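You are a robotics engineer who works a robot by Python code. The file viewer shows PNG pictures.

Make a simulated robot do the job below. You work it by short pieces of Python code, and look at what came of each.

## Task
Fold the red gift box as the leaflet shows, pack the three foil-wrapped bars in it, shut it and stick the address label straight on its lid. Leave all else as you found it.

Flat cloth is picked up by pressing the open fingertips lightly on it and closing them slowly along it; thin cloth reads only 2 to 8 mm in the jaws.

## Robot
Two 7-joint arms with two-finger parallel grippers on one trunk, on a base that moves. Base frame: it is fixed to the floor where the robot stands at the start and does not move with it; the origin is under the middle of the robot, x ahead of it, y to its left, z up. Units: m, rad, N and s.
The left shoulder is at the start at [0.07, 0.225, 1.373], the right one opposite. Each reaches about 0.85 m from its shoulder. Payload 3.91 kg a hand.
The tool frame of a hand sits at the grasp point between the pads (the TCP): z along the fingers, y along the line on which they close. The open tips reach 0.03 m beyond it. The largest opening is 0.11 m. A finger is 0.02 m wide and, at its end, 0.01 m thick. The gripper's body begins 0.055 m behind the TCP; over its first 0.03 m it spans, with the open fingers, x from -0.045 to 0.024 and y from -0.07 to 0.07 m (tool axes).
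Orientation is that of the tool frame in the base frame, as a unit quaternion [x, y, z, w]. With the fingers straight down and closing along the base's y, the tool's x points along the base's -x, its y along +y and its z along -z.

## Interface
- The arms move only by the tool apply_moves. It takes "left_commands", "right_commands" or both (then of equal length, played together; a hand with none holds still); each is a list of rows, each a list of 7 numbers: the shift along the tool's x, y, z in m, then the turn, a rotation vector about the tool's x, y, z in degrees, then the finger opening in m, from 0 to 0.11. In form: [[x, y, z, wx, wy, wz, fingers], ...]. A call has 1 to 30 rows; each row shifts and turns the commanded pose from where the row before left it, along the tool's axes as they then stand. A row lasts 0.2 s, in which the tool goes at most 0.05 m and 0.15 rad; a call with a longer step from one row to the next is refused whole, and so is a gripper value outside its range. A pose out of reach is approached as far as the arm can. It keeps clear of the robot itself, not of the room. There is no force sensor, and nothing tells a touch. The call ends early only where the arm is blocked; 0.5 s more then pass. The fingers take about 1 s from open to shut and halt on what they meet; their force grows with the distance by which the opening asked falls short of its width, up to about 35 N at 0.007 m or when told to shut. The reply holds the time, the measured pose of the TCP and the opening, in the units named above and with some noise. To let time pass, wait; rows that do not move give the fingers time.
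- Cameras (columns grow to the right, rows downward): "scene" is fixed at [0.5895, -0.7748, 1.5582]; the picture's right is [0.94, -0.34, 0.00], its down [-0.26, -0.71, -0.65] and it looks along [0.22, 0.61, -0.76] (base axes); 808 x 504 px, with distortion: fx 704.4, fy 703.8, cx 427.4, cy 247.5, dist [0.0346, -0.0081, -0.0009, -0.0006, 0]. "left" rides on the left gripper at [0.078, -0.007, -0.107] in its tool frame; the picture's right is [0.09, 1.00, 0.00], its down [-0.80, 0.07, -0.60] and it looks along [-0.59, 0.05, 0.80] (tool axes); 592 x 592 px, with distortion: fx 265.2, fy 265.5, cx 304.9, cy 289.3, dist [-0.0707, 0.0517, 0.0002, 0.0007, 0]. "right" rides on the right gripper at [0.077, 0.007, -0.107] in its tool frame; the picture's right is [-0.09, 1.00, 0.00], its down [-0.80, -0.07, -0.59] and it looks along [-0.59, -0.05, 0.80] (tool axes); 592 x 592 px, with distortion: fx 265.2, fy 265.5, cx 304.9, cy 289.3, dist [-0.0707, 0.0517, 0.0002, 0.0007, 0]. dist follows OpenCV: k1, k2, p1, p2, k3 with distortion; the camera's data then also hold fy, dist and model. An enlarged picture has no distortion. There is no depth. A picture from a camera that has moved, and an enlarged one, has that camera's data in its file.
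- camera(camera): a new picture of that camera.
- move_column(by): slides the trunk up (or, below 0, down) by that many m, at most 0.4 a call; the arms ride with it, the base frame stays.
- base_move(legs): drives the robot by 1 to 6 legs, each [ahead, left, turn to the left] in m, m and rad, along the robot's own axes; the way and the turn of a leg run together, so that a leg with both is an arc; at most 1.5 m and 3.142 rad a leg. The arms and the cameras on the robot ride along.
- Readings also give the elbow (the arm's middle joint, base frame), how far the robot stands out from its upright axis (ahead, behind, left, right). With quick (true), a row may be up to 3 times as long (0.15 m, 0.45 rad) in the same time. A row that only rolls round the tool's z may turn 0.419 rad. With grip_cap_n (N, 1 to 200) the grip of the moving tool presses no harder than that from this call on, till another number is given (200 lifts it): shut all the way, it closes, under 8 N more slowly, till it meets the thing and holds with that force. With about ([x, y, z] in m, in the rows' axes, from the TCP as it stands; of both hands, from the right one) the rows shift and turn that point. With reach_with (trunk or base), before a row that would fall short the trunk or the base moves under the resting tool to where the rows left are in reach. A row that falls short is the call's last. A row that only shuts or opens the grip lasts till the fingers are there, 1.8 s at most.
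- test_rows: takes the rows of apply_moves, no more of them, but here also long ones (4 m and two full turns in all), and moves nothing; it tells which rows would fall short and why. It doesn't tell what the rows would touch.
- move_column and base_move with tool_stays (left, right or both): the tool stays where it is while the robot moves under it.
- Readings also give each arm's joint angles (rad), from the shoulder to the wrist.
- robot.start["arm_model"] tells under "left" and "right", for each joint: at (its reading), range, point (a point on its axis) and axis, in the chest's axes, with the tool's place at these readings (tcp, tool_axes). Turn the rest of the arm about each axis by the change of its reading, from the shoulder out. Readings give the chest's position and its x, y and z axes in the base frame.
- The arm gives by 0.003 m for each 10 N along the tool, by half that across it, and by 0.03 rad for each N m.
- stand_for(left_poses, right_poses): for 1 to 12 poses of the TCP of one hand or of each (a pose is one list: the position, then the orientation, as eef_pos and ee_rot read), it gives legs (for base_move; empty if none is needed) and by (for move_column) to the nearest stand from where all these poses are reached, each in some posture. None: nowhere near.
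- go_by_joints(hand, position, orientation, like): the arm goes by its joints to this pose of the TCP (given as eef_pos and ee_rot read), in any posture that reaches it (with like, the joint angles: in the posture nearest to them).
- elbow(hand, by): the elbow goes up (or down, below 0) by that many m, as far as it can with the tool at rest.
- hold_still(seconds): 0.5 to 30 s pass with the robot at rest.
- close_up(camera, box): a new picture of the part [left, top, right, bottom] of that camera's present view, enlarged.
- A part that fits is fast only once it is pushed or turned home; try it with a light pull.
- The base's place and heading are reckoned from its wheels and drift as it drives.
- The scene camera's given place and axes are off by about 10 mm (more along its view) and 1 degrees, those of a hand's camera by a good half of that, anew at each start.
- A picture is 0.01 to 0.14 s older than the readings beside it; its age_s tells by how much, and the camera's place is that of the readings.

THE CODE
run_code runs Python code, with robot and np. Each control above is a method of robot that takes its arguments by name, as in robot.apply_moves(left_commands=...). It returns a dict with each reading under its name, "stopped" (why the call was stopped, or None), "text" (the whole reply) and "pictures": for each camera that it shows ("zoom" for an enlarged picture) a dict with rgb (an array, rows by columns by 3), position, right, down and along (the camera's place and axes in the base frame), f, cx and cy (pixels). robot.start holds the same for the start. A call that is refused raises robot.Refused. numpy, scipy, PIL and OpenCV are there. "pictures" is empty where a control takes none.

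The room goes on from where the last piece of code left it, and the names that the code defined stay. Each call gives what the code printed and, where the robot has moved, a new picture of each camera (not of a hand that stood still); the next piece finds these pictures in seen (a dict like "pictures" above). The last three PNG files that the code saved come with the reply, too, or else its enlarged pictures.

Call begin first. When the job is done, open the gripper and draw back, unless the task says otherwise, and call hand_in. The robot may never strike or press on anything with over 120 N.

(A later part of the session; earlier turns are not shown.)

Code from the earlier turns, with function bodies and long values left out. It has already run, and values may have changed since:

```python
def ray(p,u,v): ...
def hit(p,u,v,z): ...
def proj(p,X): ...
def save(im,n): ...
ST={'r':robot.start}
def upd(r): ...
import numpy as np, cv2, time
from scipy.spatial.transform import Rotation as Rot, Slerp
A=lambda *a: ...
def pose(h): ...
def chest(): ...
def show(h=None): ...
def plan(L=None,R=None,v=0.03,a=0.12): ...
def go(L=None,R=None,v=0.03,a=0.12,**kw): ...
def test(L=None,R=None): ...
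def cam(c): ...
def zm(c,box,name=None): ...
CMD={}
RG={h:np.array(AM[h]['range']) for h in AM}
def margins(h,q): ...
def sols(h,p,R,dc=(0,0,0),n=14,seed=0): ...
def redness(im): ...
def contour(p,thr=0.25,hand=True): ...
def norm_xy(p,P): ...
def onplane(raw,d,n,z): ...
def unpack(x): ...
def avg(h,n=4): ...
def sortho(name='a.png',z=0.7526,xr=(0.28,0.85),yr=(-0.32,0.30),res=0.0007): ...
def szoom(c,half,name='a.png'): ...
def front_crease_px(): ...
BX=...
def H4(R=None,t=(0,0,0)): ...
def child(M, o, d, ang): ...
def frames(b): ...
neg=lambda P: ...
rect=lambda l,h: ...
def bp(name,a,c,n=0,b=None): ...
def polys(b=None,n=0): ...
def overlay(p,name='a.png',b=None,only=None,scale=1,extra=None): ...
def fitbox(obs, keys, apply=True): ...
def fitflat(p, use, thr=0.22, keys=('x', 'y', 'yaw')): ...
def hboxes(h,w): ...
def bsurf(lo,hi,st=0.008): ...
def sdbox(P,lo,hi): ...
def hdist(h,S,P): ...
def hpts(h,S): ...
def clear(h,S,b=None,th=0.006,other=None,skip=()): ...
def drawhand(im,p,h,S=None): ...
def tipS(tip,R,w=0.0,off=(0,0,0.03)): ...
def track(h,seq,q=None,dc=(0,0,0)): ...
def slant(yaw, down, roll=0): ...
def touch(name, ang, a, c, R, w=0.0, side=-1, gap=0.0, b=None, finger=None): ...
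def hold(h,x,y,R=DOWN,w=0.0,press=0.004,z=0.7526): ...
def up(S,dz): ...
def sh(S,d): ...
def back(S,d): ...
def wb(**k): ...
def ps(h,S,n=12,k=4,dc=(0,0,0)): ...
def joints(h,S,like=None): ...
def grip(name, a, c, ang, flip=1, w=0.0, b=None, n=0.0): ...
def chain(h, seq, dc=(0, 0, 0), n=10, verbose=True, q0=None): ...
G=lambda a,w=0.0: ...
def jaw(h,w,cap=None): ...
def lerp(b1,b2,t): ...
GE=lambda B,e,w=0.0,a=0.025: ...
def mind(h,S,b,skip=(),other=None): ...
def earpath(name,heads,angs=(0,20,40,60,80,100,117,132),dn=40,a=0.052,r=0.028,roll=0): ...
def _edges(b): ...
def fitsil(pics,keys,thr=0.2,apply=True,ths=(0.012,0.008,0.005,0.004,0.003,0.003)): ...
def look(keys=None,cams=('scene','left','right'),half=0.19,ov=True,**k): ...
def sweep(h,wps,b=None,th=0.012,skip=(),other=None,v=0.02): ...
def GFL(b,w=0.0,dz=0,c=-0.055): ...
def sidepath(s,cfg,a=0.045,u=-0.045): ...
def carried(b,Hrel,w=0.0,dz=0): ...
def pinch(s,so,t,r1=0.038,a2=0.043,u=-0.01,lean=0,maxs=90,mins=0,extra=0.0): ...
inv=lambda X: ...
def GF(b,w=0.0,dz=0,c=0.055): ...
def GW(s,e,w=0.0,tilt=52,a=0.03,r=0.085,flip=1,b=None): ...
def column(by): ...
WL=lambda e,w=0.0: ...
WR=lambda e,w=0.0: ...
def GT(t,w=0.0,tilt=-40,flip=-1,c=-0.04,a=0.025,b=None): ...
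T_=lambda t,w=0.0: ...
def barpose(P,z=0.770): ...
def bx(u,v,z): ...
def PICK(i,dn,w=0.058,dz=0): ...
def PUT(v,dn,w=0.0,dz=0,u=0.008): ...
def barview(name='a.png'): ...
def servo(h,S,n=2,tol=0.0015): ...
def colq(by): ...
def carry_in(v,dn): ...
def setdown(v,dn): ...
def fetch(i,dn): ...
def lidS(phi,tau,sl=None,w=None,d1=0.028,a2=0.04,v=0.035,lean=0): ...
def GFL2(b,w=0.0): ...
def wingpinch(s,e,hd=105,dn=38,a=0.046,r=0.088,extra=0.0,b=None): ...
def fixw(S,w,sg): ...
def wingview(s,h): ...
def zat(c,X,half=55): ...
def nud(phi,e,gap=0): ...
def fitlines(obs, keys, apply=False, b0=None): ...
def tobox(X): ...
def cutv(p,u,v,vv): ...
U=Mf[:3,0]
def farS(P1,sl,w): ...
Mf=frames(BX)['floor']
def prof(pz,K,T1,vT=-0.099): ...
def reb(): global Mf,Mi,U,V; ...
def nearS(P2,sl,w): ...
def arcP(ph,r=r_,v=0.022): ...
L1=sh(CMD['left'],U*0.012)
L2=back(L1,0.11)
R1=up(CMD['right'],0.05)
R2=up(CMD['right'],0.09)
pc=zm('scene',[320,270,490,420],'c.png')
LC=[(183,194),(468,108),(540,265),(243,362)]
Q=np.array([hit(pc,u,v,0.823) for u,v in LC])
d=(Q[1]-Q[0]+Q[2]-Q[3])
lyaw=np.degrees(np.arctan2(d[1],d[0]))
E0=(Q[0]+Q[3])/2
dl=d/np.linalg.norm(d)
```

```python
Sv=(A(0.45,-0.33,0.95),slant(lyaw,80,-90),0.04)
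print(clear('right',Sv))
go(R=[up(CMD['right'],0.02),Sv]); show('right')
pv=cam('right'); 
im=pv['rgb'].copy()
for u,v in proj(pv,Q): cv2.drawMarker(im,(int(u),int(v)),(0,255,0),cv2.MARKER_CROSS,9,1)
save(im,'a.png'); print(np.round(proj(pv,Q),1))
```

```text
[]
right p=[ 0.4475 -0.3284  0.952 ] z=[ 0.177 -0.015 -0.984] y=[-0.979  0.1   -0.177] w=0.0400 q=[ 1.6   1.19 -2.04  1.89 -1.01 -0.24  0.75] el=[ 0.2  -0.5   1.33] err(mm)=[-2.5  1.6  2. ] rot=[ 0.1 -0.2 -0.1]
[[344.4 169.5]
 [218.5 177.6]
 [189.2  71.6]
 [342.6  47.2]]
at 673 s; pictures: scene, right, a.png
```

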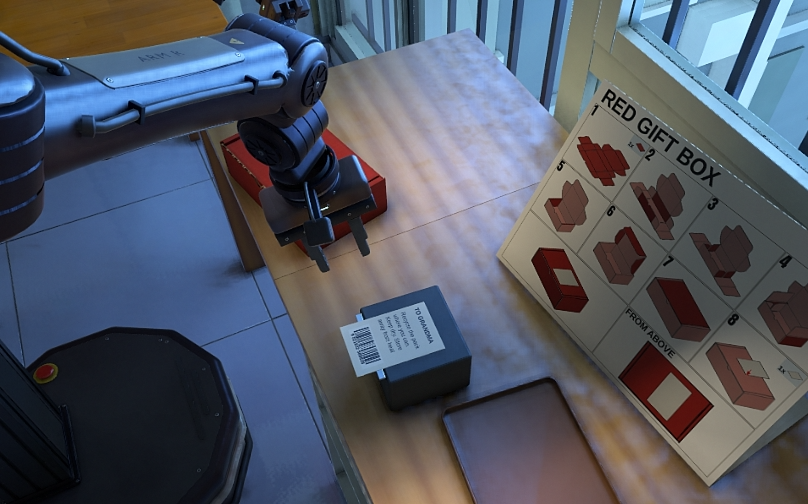

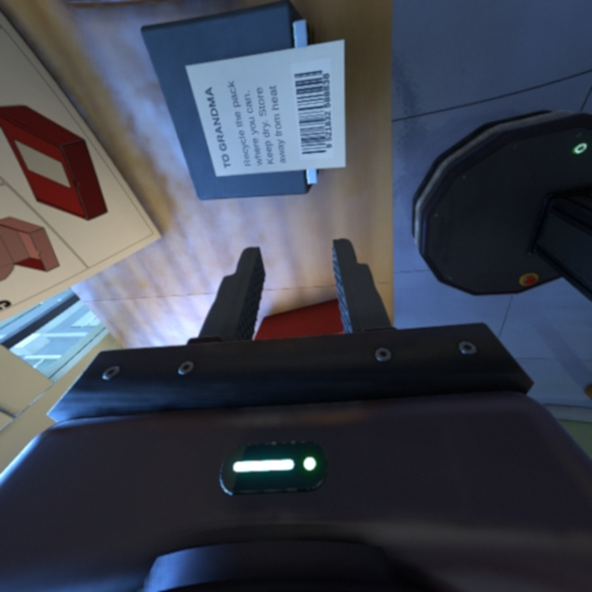

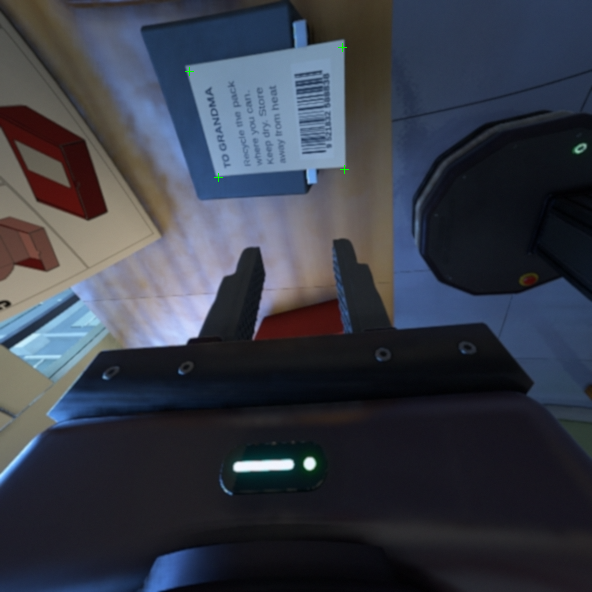

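```python
LR=[(345.5,167),(218.5,175),(186,65.5),(344.5,39.5)]
for z in (0.820,0.823,0.826,0.829):
    Q2=np.array([hit(pv,u,v,z) for u,v in LR]); Q1=np.array([hit(pc,u,v,z) for u,v in LC]); print(z,np.round((Q2-Q1)[:,:2]*1000,1).tolist(),np.round([np.linalg.norm(Q2[i]-Q2[(i+1)%4]) for i in range(4)],4))
RG_=slant(lyaw,0,-90)
Sg=tipS(E0+dl*0.014+A(0,0,0.002),RG_,0.04)
Sa=(A(0.35,-0.38,0.98),slant(lyaw,45,-90),0.04); Sb=up(back(Sg,0.05),0.10)
test(R=[Sa,Sb,back(Sg,0.05),Sg])
q,e,er=track('right',[x for x in plan(R=[Sa,Sb,back(Sg,0.05),Sg])['right']]); print(np.round(q,2),e,er,RG['right'].tolist())
```

```text
0.82 [[-1.4, -3.2], [-0.2, -3.6], [1.5, -5.7], [-1.9, -5.3]] [0.1151 0.0775 0.117  0.0786]
0.823 [[-1.1, -1.8], [-0.9, -2.1], [0.8, -3.5], [-1.5, -3.3]] [0.1136 0.0765 0.1155 0.0776]
0.826 [[-0.8, -0.5], [-1.6, -0.6], [0.1, -1.4], [-1.2, -1.2]] [0.1122 0.0755 0.1141 0.0766]
0.829 [[-0.6, 0.9], [-2.3, 0.8], [-0.5, 0.8], [-0.9, 0.8]] [0.1107 0.0746 0.1126 0.0756]
every row is in reach
[-0.03  0.71 -1.19  1.01  1.31  0.11 -0.32] 8.8328680550355e-10 0.0 [[-1.15192, 2.96706], [-0.40143, 2.56563], [-2.56563, 2.56563], [0.03491, 2.51327], [-1.46608, 1.46608], [-2.00713, 2.00713], [-3.00197, 3.00197]]
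at 673 s; pictures: scene
```

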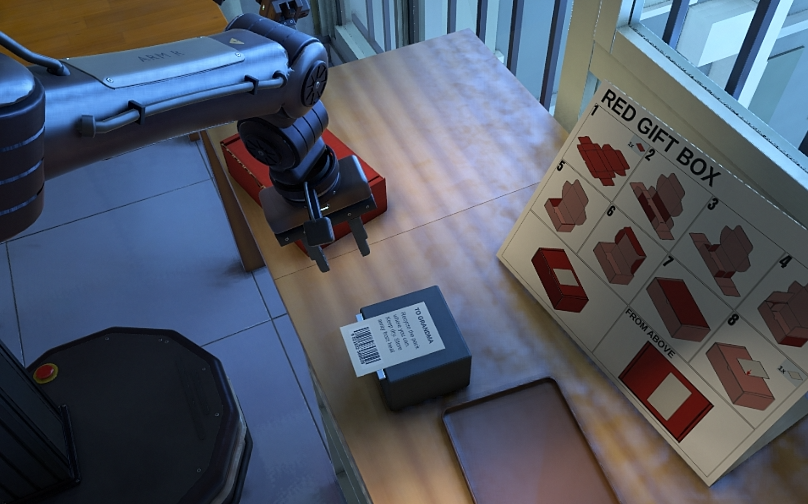

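```python
Q=(np.array([hit(pv,u,v,0.8255) for u,v in LR])+np.array([hit(pc,u,v,0.8255) for u,v in LC]))/2
d=(Q[1]-Q[0]+Q[2]-Q[3]); lyaw=np.degrees(np.arctan2(d[1],d[0])); d2=(Q[0]-Q[3]+Q[1]-Q[2]); print(lyaw,np.degrees(np.arctan2(d2[1],d2[0]))-90)
E0=(Q[0]+Q[3])/2; dl=d/np.linalg.norm(d); RG_=slant(lyaw,0,-90)
Sg=tipS(E0+dl*0.015,RG_,0.04); print(E0)
Sb=up(back(Sg,0.05),0.10)
print(clear('right',back(Sg,0.04)),clear('right',Sg))
go(R=[Sa,Sb]); show('right')
```

```text
-5.690837889583549 -5.06012538713982
[ 0.425  -0.393   0.8255]
[] []
right p=[ 0.3607 -0.3871  0.9264] z=[ 0.994 -0.105 -0.003] y=[-0.003  0.001 -1.   ] w=0.0400 q=[-0.16  1.08 -1.28  1.61  1.47 -0.02 -0.52] el=[ 0.05 -0.48  1.18] err(mm)=[ 0.4 -0.6  0.9] rot=[ 0.1  0.2 -0.3]
at 676 s; pictures: scene, right
```

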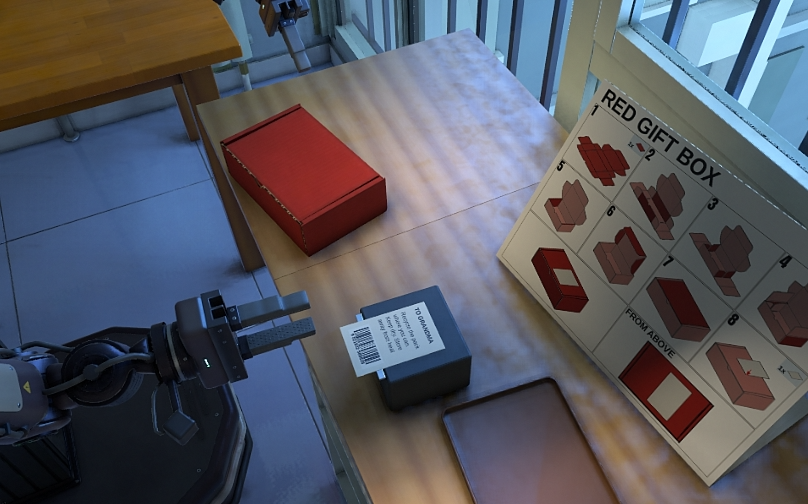

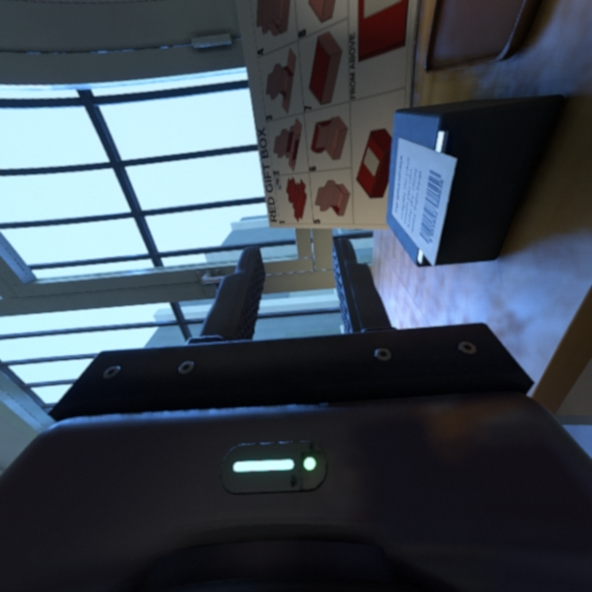

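```python
r=upd(robot.elbow(hand='right',by=-0.06)); show('right')
go(R=[back(Sg,0.05),back(Sg,0.035)]); servo('right',back(Sg,0.035)); show('right')
p2=cam('right'); pr=zm('right',[200,100,400,330],'r.png')
```

```text
right p=[ 0.3612 -0.3841  0.926 ] z=[ 0.994 -0.106 -0.002] y=[-0.002  0.    -1.   ] w=0.0400 q=[-0.81  0.24  0.2   1.79  0.16  0.52 -1.18] el=[-0.13 -0.3   1.12] err(mm)=[0.9 2.5 0.5] rot=[ 0.   0.1 -0.4]
right p=[ 0.3751 -0.3889  0.8253] z=[ 0.994 -0.106 -0.002] y=[-0.002  0.    -1.   ] w=0.0400 q=[-0.54  0.23  0.11  1.33  0.17  0.73 -1.2 ] el=[-0.06 -0.3   1.08] err(mm)=[-0.1 -0.9 -0.2] rot=[ 0.   0.1 -0.4]
at 682 s; pictures: scene, right, r.png
```

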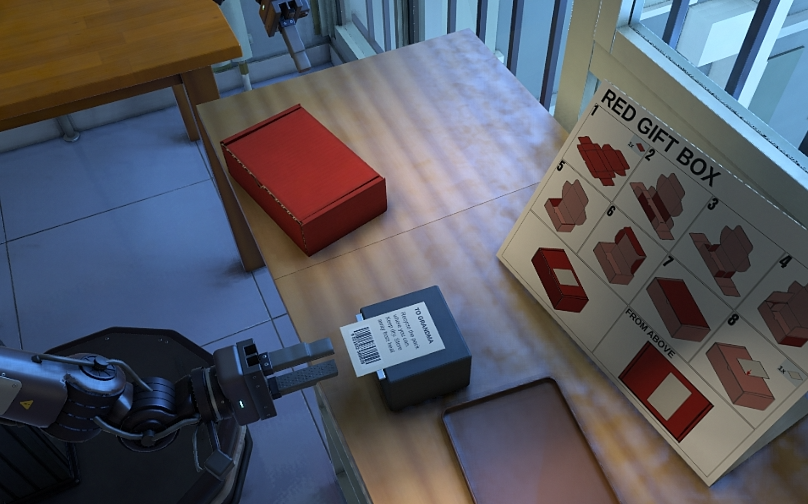

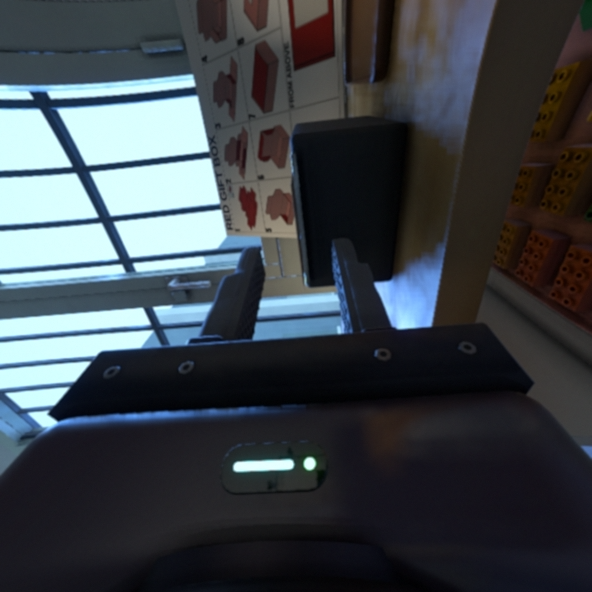

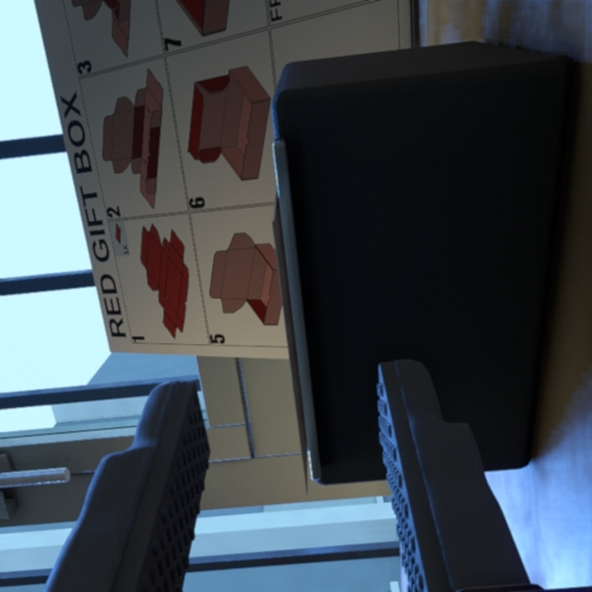

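```python
print(np.round(proj(pr,Q),1))
for (u,v),X in zip([(307,493),(273,222)],[Q[0],Q[3]]):
    o,d=ray(pr,u,v); t=np.linalg.norm((X-o)[:2])/np.linalg.norm(d[:2]); print(np.round(o+d*t,4),np.round(X,4))
pr2=zm('right',[270,160,340,300],None); save(np.uint8(np.clip((pr2['rgb']/255.)**0.5*255,0,255)),'r.png'); print(np.round(proj(pr2,Q),1))
S=pose('right')
print([np.round(proj(pr,S[0]+S[1].apply([x,y,0.03])),1) for x in (0.01,-0.01) for y in (-0.02,0.02)])
```

```text
[[312.7 490.7]
 [308.3 335.5]
 [288.7 139.9]
 [282.  218.3]]
[ 0.4283 -0.3545  0.8272] [ 0.4286 -0.355   0.8255]
[ 0.4213 -0.4304  0.8276] [ 0.4214 -0.431   0.8255]
[[301.8 550.9]
 [294.6 293.7]
 [262.1 -30.5]
 [251.   99.5]]
[array([[207.7, 374.6]]), array([[384.2, 358.5]]), array([[222.7, 448.5]]), array([[386.5, 434.4]])]
at 682 s; pictures: r.png
```

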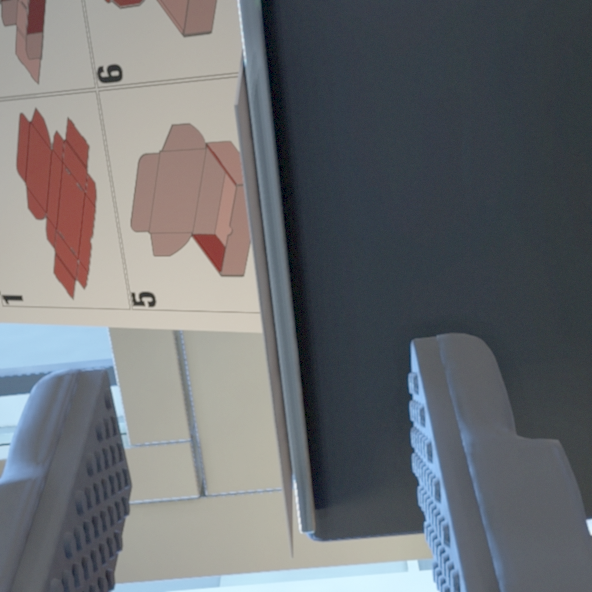

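```python
Sg=tipS(E0+dl*0.016+A(0,0,0.0005),RG_,0.024)
go(R=Sg,v=0.012); servo('right',Sg); show('right')
jaw('right',0.008); 
pr=zm('right',[200,100,400,330],None); save(np.uint8(np.clip((pr['rgb']/255.)**0.5*255,0,255)),'r.png')
pz=szoom(E0+dl*0.04,0.08,'s.png')
```

```text
right p=[ 0.4111 -0.3916  0.8257] z=[ 0.994 -0.106 -0.002] y=[-0.002  0.    -1.   ] w=0.0241 q=[-0.44  0.25  0.09  1.28  0.16  0.69 -1.2 ] el=[-0.04 -0.3   1.07] err(mm)=[ 0.   0.  -0.3] rot=[ 0.   0.1 -0.4]
at 685 s; pictures: scene, right, r.png, s.png
```

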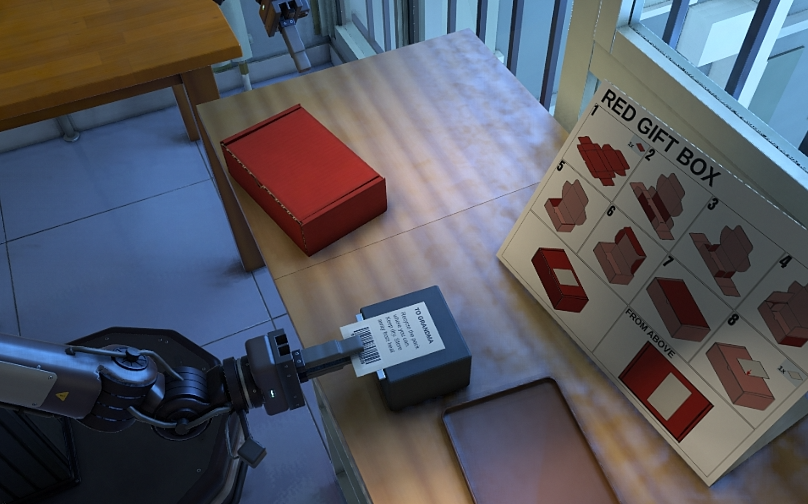

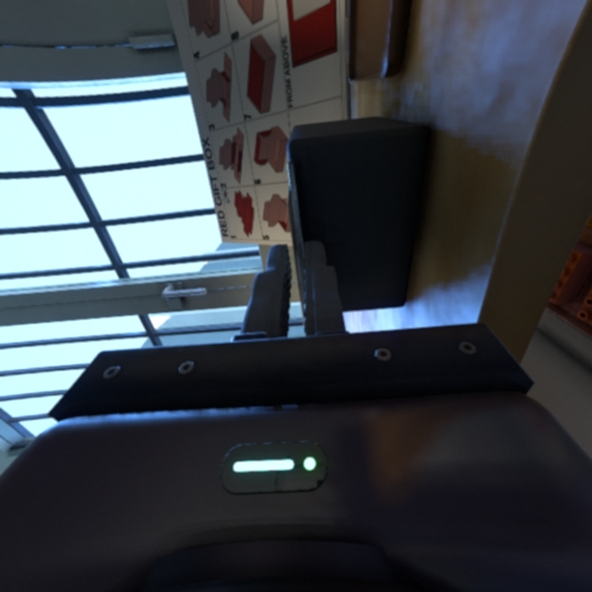

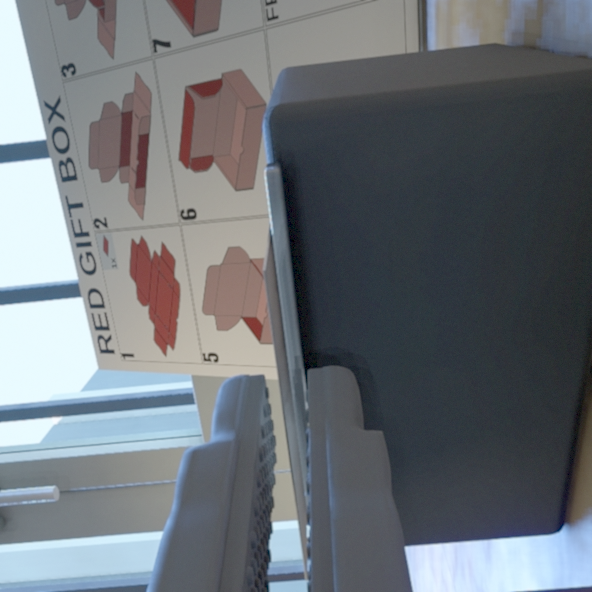

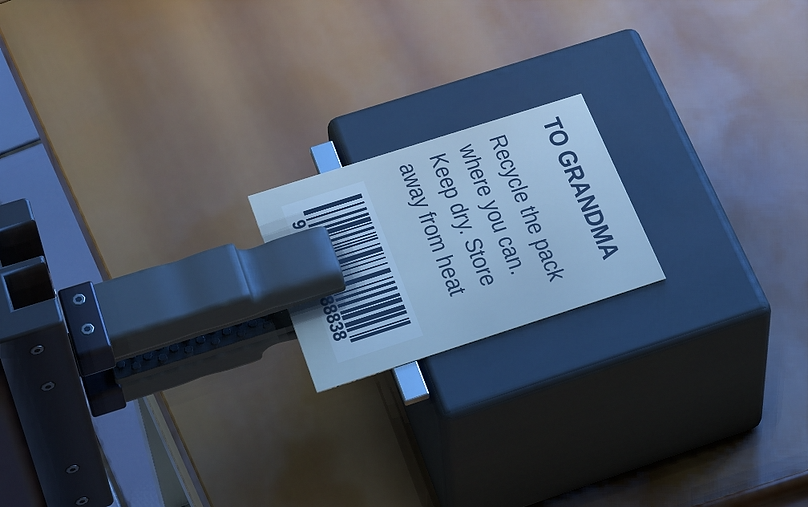

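```python
jaw('right',0.0); show('right')
pz0=szoom(E0+dl*0.04,0.08,'a.png')
go(R=up(CMD['right'],0.006),v=0.002); show('right')
pr=zm('right',[200,100,400,330],None); save(np.uint8(np.clip((pr['rgb']/255.)**0.5*255,0,255)),'r.png')
pz=szoom(E0+dl*0.04,0.08,'s.png')
```

```text
right p=[ 0.411  -0.3911  0.8261] z=[ 0.994 -0.106 -0.002] y=[-0.002  0.    -1.   ] w=0.0001 q=[-0.44  0.24  0.09  1.28  0.16  0.69 -1.2 ] el=[-0.04 -0.3   1.07] err(mm)=[-0.   0.5  0.1] rot=[ 0.   0.1 -0.4]
right p=[ 0.412  -0.3909  0.8314] z=[ 0.994 -0.105 -0.003] y=[-0.003  0.001 -1.   ] w=0.0001 q=[-0.46  0.25  0.1   1.31  0.16  0.67 -1.2 ] el=[-0.04 -0.3   1.07] err(mm)=[ 1.   0.7 -0.6] rot=[ 0.1  0.2 -0.3]
at 687 s; pictures: scene, right, a.png, r.png, s.png
```

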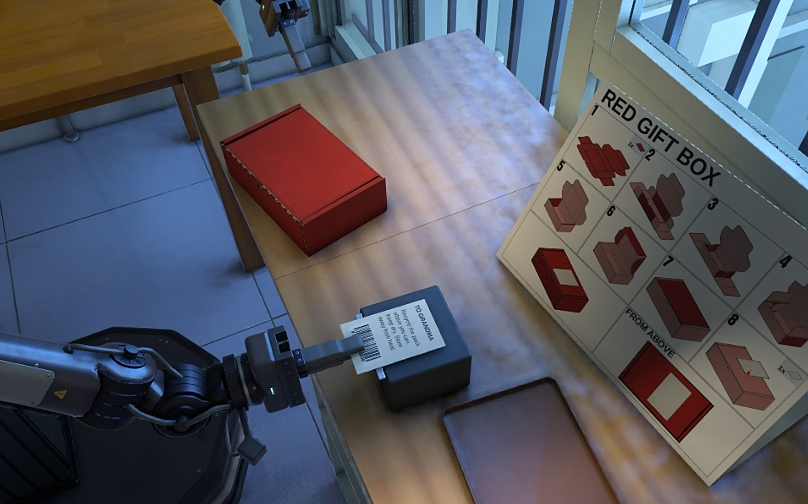

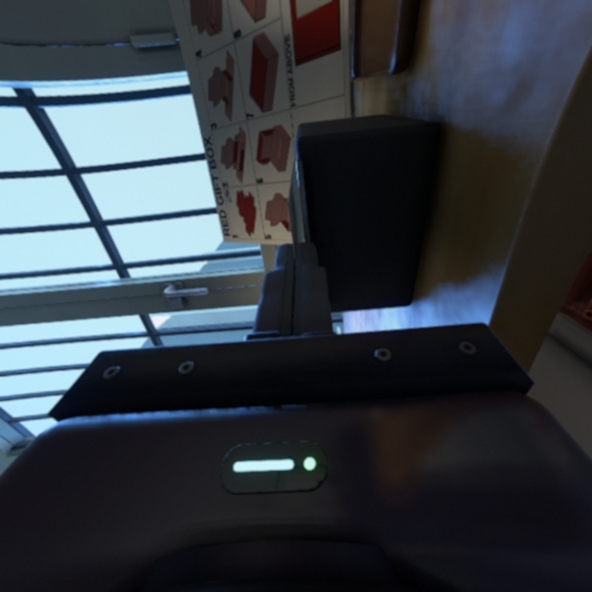

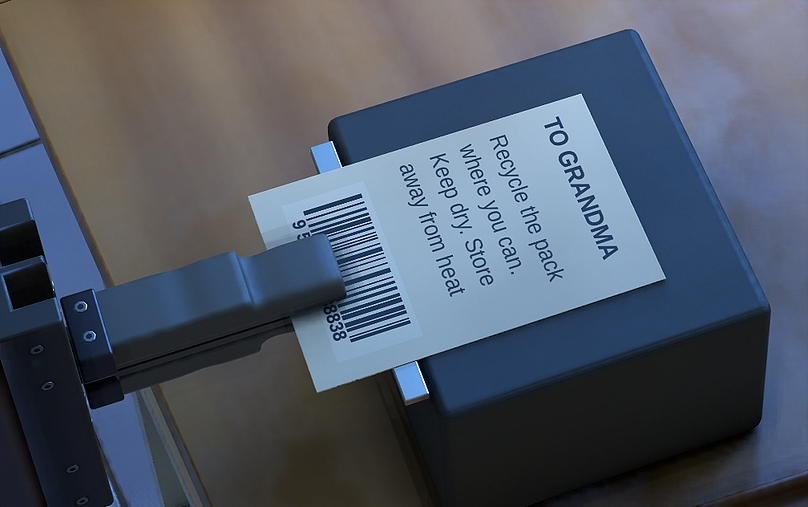

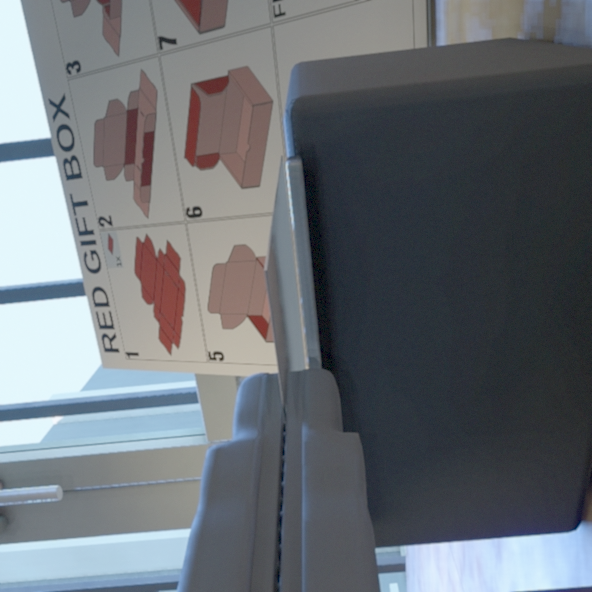

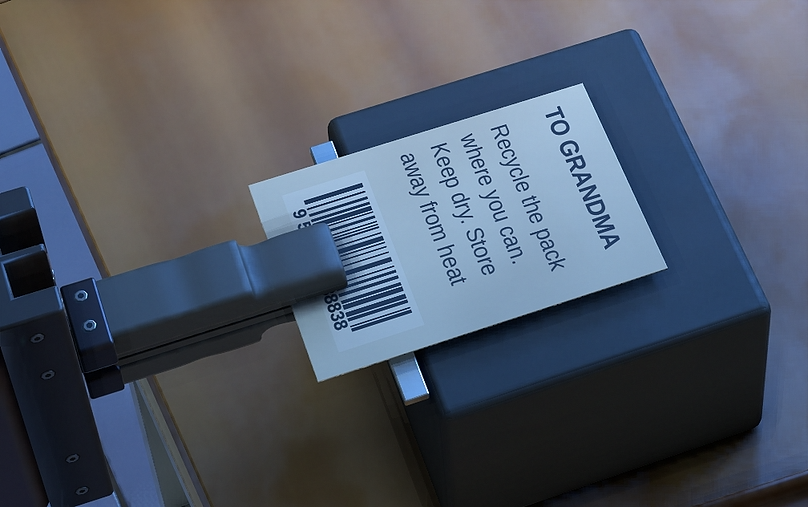

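```python
go(R=up(CMD['right'],0.05),v=0.02)
pa2=zm('scene',[612,335,722,448],'a.png')
pb=szoom(bx(0,0,0.05),0.115,'s.png')
H=cv2.getPerspectiveTransform(np.float32([(338,128),(542,334),(432,450),(241,247)]),np.float32([(75.1,116.3),(75.1,-116.3),(-75.1,-116.3),(-75.1,116.3)]))
T_=cv2.perspectiveTransform(np.float32([[(408,228),(473,294),(393,383),(332,316)]]),H)[0]; print(T_,T_.mean(0))
```

```text
[[ 55.8889  18.3458]
 [ 55.9436 -55.8299]
 [-57.7854 -56.4553]
 [-56.0463  18.1362]] [ -0.4998 -18.9508]
at 688 s; pictures: scene, right, a.png, s.png
```

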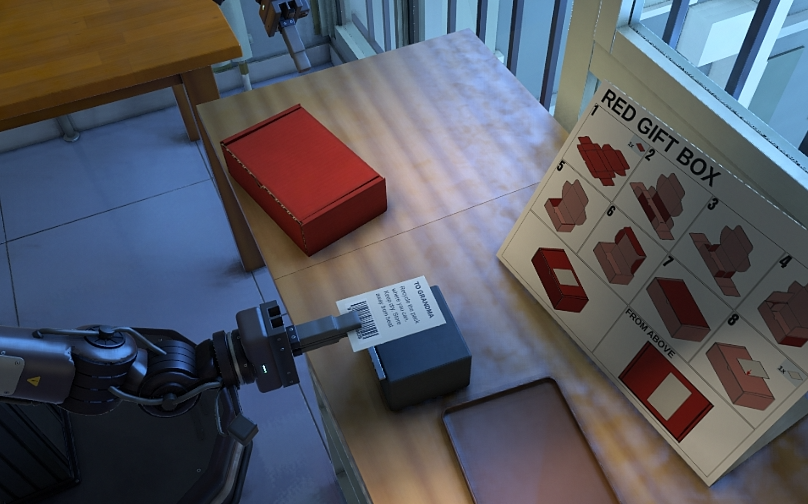

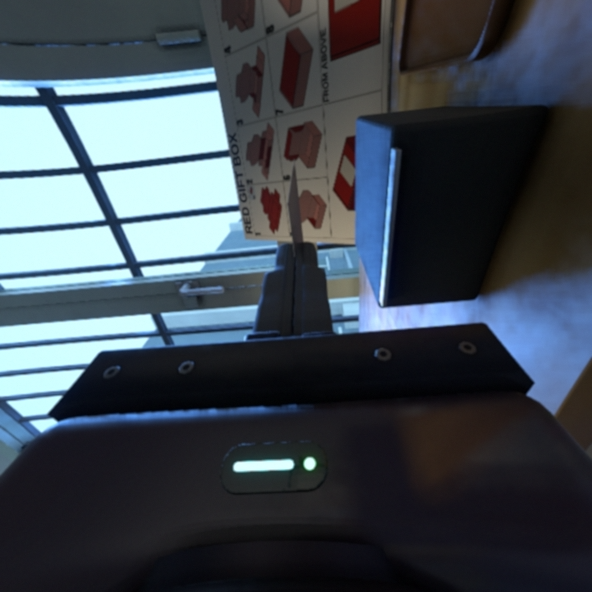

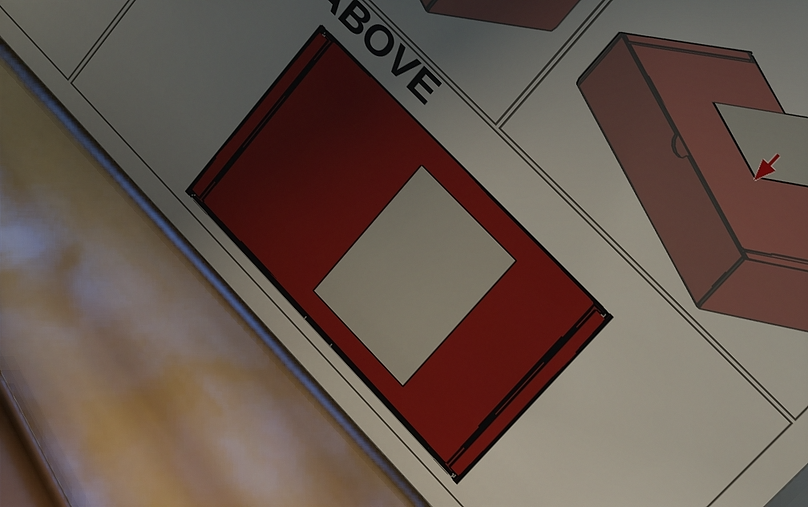

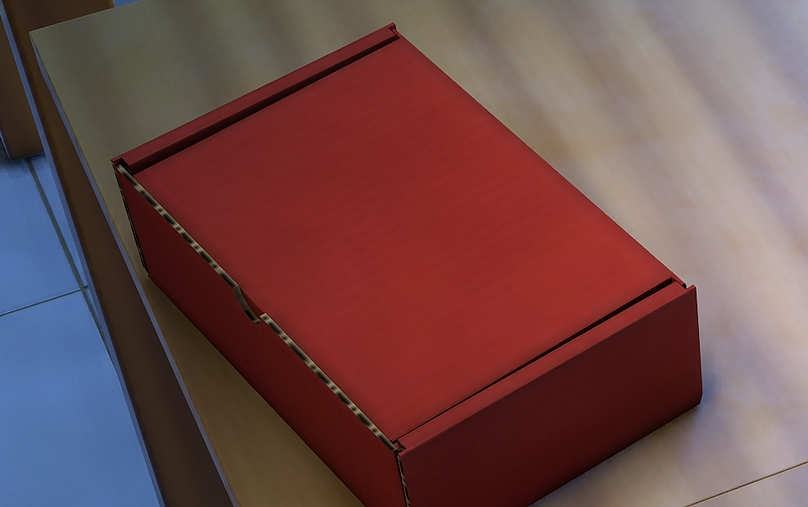

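```python
H=cv2.getPerspectiveTransform(np.float32([(321,25.5),(612.5,317),(457,482.5),(186.5,192)]),np.float32([(75.1,116.3),(75.1,-116.3),(-75.1,-116.3),(-75.1,116.3)]))
T_=cv2.perspectiveTransform(np.float32([[(422,166),(516,260),(403,386),(314,291)]]),H)[0]; print(T_,T_.mean(0))
fitbox([(pb,111,160,'sL',0.0715,0.075,-0.0013),(pb,393,23,'sL',0.0715,-0.075,-0.0013),(pb,696,286,'sR',0.0715,0.075,-0.0013),(pb,399,454,'sR',0.0715,-0.075,-0.0013),(pb,702,402,'sR',0.0,0.075,-0.0013)],['x','y','yaw'])
reb(); save(overlay(pb,None,only=['lid','sL','sR','F']),'a.png')
Pg=A(0.411,-0.3911,0.8261); Rg=pose('right')[1]
LH=Rg.inv().apply(Q+A(0,0,0.0006)-Pg); print(np.round(LH,4))
# ideal rectangle in hand frame
cL=LH.mean(0); cL[1]=0; e=(LH[1]-LH[0]+LH[2]-LH[3]); e2=(LH[3]-LH[0]+LH[2]-LH[1]); aL=(np.arctan2(e[0],e[2])*114+np.arctan2(-e2[2],e2[0])*76)/190; print(cL,np.degrees(aL))
def labelpts(S,c=None,a=None):
    c=cL if c is None else c; a=aL if a is None else a
    ez=A(np.sin(a),0,np.cos(a)); ex=A(np.cos(a),0,-np.sin(a))
    return np.array([S[0]+S[1].apply(c+ez*s*0.057+ex*t*0.038) for s,t in ((-1,-1),(1,-1),(1,1),(-1,1))])
def placeS(tilt,h,w=0.0,u0=0.0,v0=-0.0195):
    # far edge of the label h above the lid
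    R=slant(BX['yaw'],tilt,-90)*Rot.from_rotvec([0,-aL,0]); S=(A(0,0,0),R,w); P=labelpts(S); far=(P[1]+P[2])/2
    return ((Mf@A(u0+0.057,v0,0.072+h,1))[:3]-far,R,w)
for tilt in (8,10,12):
    s=placeS(tilt,0.0); print(tilt,np.round([tobox(x) for x in labelpts(s)],4).tolist(),clear('right',s,th=0.012))
Sh=placeS(10,0.02)
test(R=[up(Sh,0.03),Sh])
```

```text
[[ 56.5824  17.3494]
 [ 56.9783 -57.2521]
 [-56.7413 -57.5577]
 [-56.6348  17.6029]] [  0.0461 -19.9644]
{'x': 0.4889, 'y': -0.0368, 'yaw': 13.9} res mm [0.1 0.2 0.5 0.6 0.6]
[[-0.0377 -0.0001  0.0137]
 [-0.0379 -0.0004  0.1264]
 [ 0.0374 -0.0003  0.1281]
 [ 0.0386 -0.      0.0145]]
[0.0001 0.     0.0707] -0.5773421494962555
8 [[-0.0559, 0.0185, 0.0879], [0.057, 0.0185, 0.072], [0.057, -0.0575, 0.072], [-0.0559, -0.0575, 0.0879]] ['finP-F 3', 'finP-lid 4', 'finP-tuck 4']
10 [[-0.0553, 0.0185, 0.0918], [0.057, 0.0185, 0.072], [0.057, -0.0575, 0.072], [-0.0553, -0.0575, 0.0918]] ['finP-F 8', 'finP-lid 8', 'finP-tuck 8']
12 [[-0.0545, 0.0185, 0.0957], [0.057, 0.0185, 0.072], [0.057, -0.0575, 0.072], [-0.0545, -0.0575, 0.0957]] []
every row is in reach
at 688 s; pictures: scene, a.png
```

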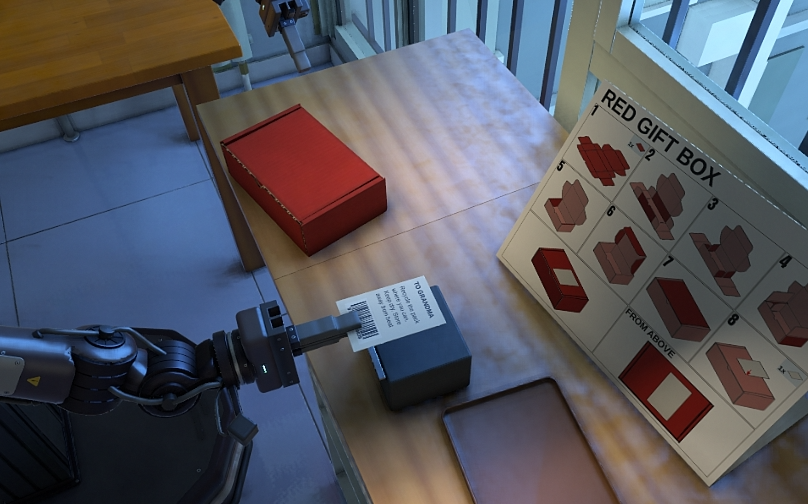

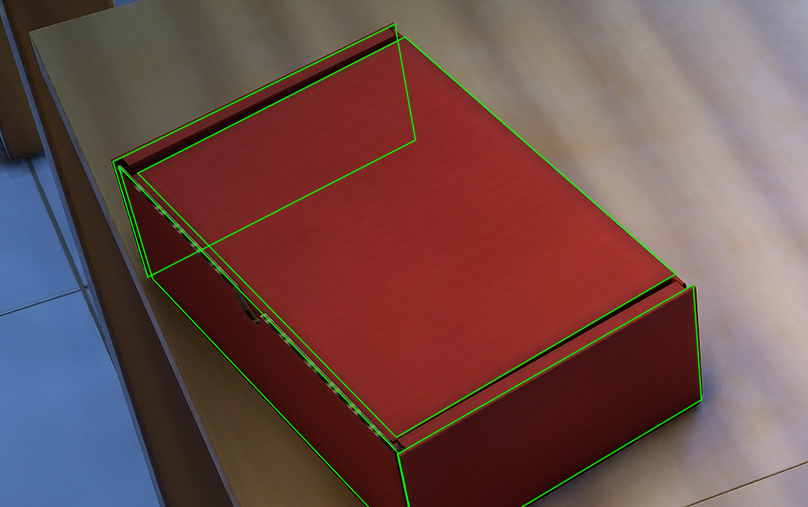

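```python
Sh=placeS(8.5,0.012,v0=-0.020)
RL=slant(BX['yaw'],90,0)
Lv=tipS((Mf@A(0.062,-0.02,0.072+0.075,1))[:3],RL,0.0)
Lp=tipS((Mf@A(0.060,-0.02,0.072,1))[:3],RL,0.0)
print(clear('left',Lv,other=Sh),clear('left',Lp,other=Sh))
L1=up(CMD['left'],0.06)
test(L=[L1,Lv,Lp])
chain('left',[Lv,Lp])
go(R=[up(CMD['right'],0.02),up(Sh,0.04)]); show('right')
```

```text
[] ['tipM-B 3', 'tipP-lid -0']
every row is in reach
bad 0.0 margin 0.12 [ 0.59 -0.28 -0.36  1.   -0.29 -1.65  0.99] [ 0.62 -0.27 -0.42  0.75 -0.24 -1.42  0.97]
right p=[ 0.4302 -0.07    0.895 ] z=[ 0.963  0.229 -0.144] y=[-0.141 -0.032 -0.99 ] w=0.0001 q=[-0.51  0.07 -0.38  1.71  0.16  0.23 -1.64] el=[-0.06 -0.24  1.07] err(mm)=[3.8 2.1 0.8] rot=[ 0.2 -0.2  0. ]
at 691 s; pictures: scene, right
```

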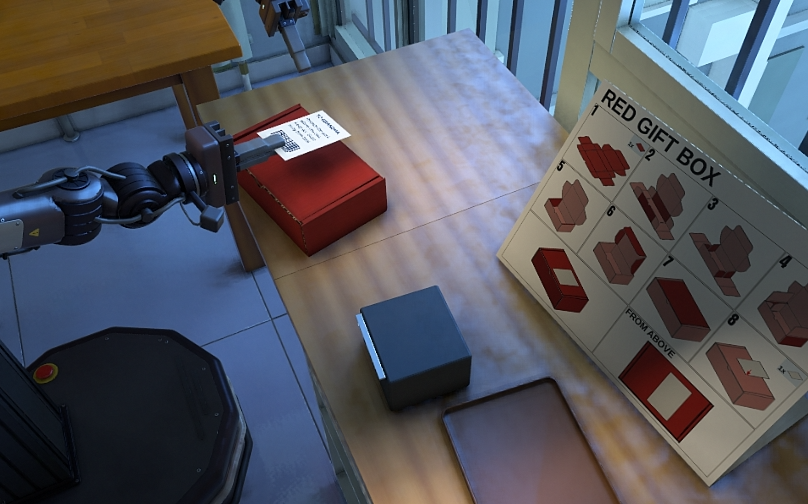

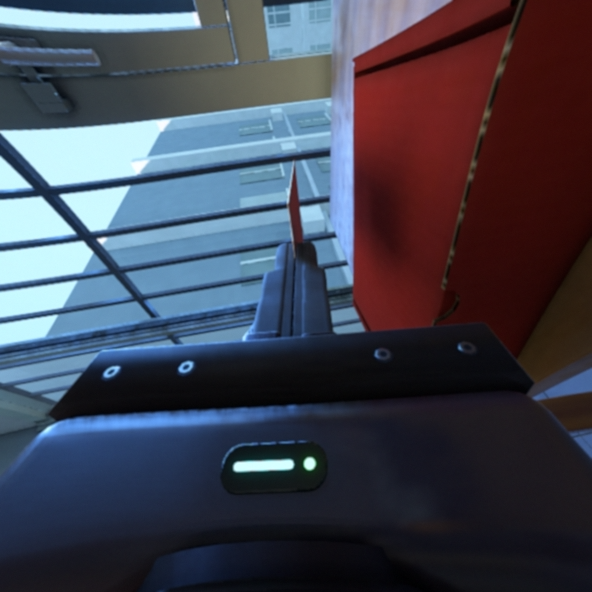

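```python
for hd,dn in [(0,90),(-45,90),(-90,90),(-90,80),(-45,80),(-135,90)]:
    R_=slant(BX['yaw']+hd,dn,0)
    seq=[tipS((Mf@A(u,v,0.072+h,1))[:3],R_,0.0) for u,v,h in [(0.06,-0.02,0.075),(0.06,-0.02,0),(0.045,-0.048,0),(-0.045,-0.048,0),(-0.045,0.008,0)]]
    print(hd,dn,end=' '); chain('left',seq,q0=np.array(ST['r']['left_joint angles']))
print(RG['left'].tolist())
```

```text
0 90 bad 0.008 margin 0.10 [ 1.38 -0.22 -1.89  0.61 -1.26  0.11  2.69] [ 0.41 -0.15 -0.5   1.11 -1.18 -1.5   1.93]
-45 90 bad 0.008 margin 0.10 [ 1.44 -0.23 -2.07  0.69 -1.16  0.27  2.04] [ 0.41 -0.15 -0.5   1.11 -1.18 -1.5   1.15]
-90 90 bad 0.008 margin 0.10 [ 1.53 -0.25 -2.28  0.79 -1.    0.44  1.43] [ 0.41 -0.15 -0.5   1.11 -1.18 -1.5   0.36]
-90 80 bad 0.0 margin 0.19 [ 1.52 -0.02 -2.1   1.02 -0.91  0.25  1.39] [ 1.4   0.07 -2.16  1.35 -0.78 -0.04  1.55]
-45 80 bad 0.0 margin 0.22 [ 1.43  0.   -1.91  1.05 -1.05 -0.05  2.11] [ 1.29  0.09 -1.99  1.36 -0.95 -0.3   2.28]
-135 90 bad 0.008 margin 0.10 [ 1.61 -0.29 -2.47  0.88 -0.82  0.56  0.83] [ 0.41 -0.15 -0.5   1.11 -1.18 -1.5  -0.42]
[[-1.15192, 2.96706], [-0.40143, 2.56563], [-2.56563, 2.56563], [0.03491, 2.51327], [-1.46608, 1.46608], [-2.00713, 2.00713], [-3.00197, 3.00197]]
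at 691 s; pictures: none, as the robot has not moved
```

```python
RL=slant(BX['yaw']-90,78,0)
def LP(u,v,h):
    X=Mf@A(u,v,0.072+h,1); return hold('left',X[0],X[1],RL,0.0,0.0,X[2])
Lv=LP(0.060,-0.02,0.075)
print(clear('left',Lv,other=Sh))
go(R=Sh,v=0.015); servo('right',Sh); show('right')
go(L=[up(CMD['left'],0.07),Lv]); show('left')
pb=szoom(bx(0,0,0.05),0.115,'s.png'); pl=cam('left')
Sn=list(pose('right'))+[0]; P=labelpts(Sn); print(np.round([tobox(x) for x in P],4))
save(overlay(pb,None,only=['sL','sR'],extra=P),'a.png'); save(overlay(pl,None,only=['sL','sR','lid'],extra=P),'l.png')
print(np.round(proj(pb,P),1),np.round(proj(pl,P),1))
```

```text
[]
right p=[ 0.4275 -0.0719  0.8534] z=[ 0.962  0.231 -0.148] y=[-0.145 -0.031 -0.989] w=0.0001 q=[-0.47  0.04 -0.36  1.55  0.13  0.34 -1.63] el=[-0.05 -0.23  1.06] err(mm)=[ 1.1  0.1 -0.8] rot=[0.3 0.1 0.1]
left p=[ 0.5493 -0.0386  0.9299] z=[ 0.054 -0.196 -0.979] y=[0.971 0.241 0.005] w=0.0000 q=[ 1.5   0.04 -2.04  1.09 -0.92  0.18  1.38] el=[0.37 0.22 1.31] err(mm)=[-1.2 -2.9  0.2] rot=[ 0.3 -0.2  0. ]
[[-0.0563  0.016   0.1012]
 [ 0.0565  0.016   0.085 ]
 [ 0.0565 -0.06    0.0846]
 [-0.0564 -0.06    0.1008]]
[[255.8 204.9]
 [481.7 120.5]
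 [582.3 210.2]
 [353.9 302.9]] [[108.2 138.7]
 [308.6 147.5]
 [299.3 243.3]
 [154.  245.3]]
at 698 s; pictures: scene, right, left, s.png, a.png, l.png
```

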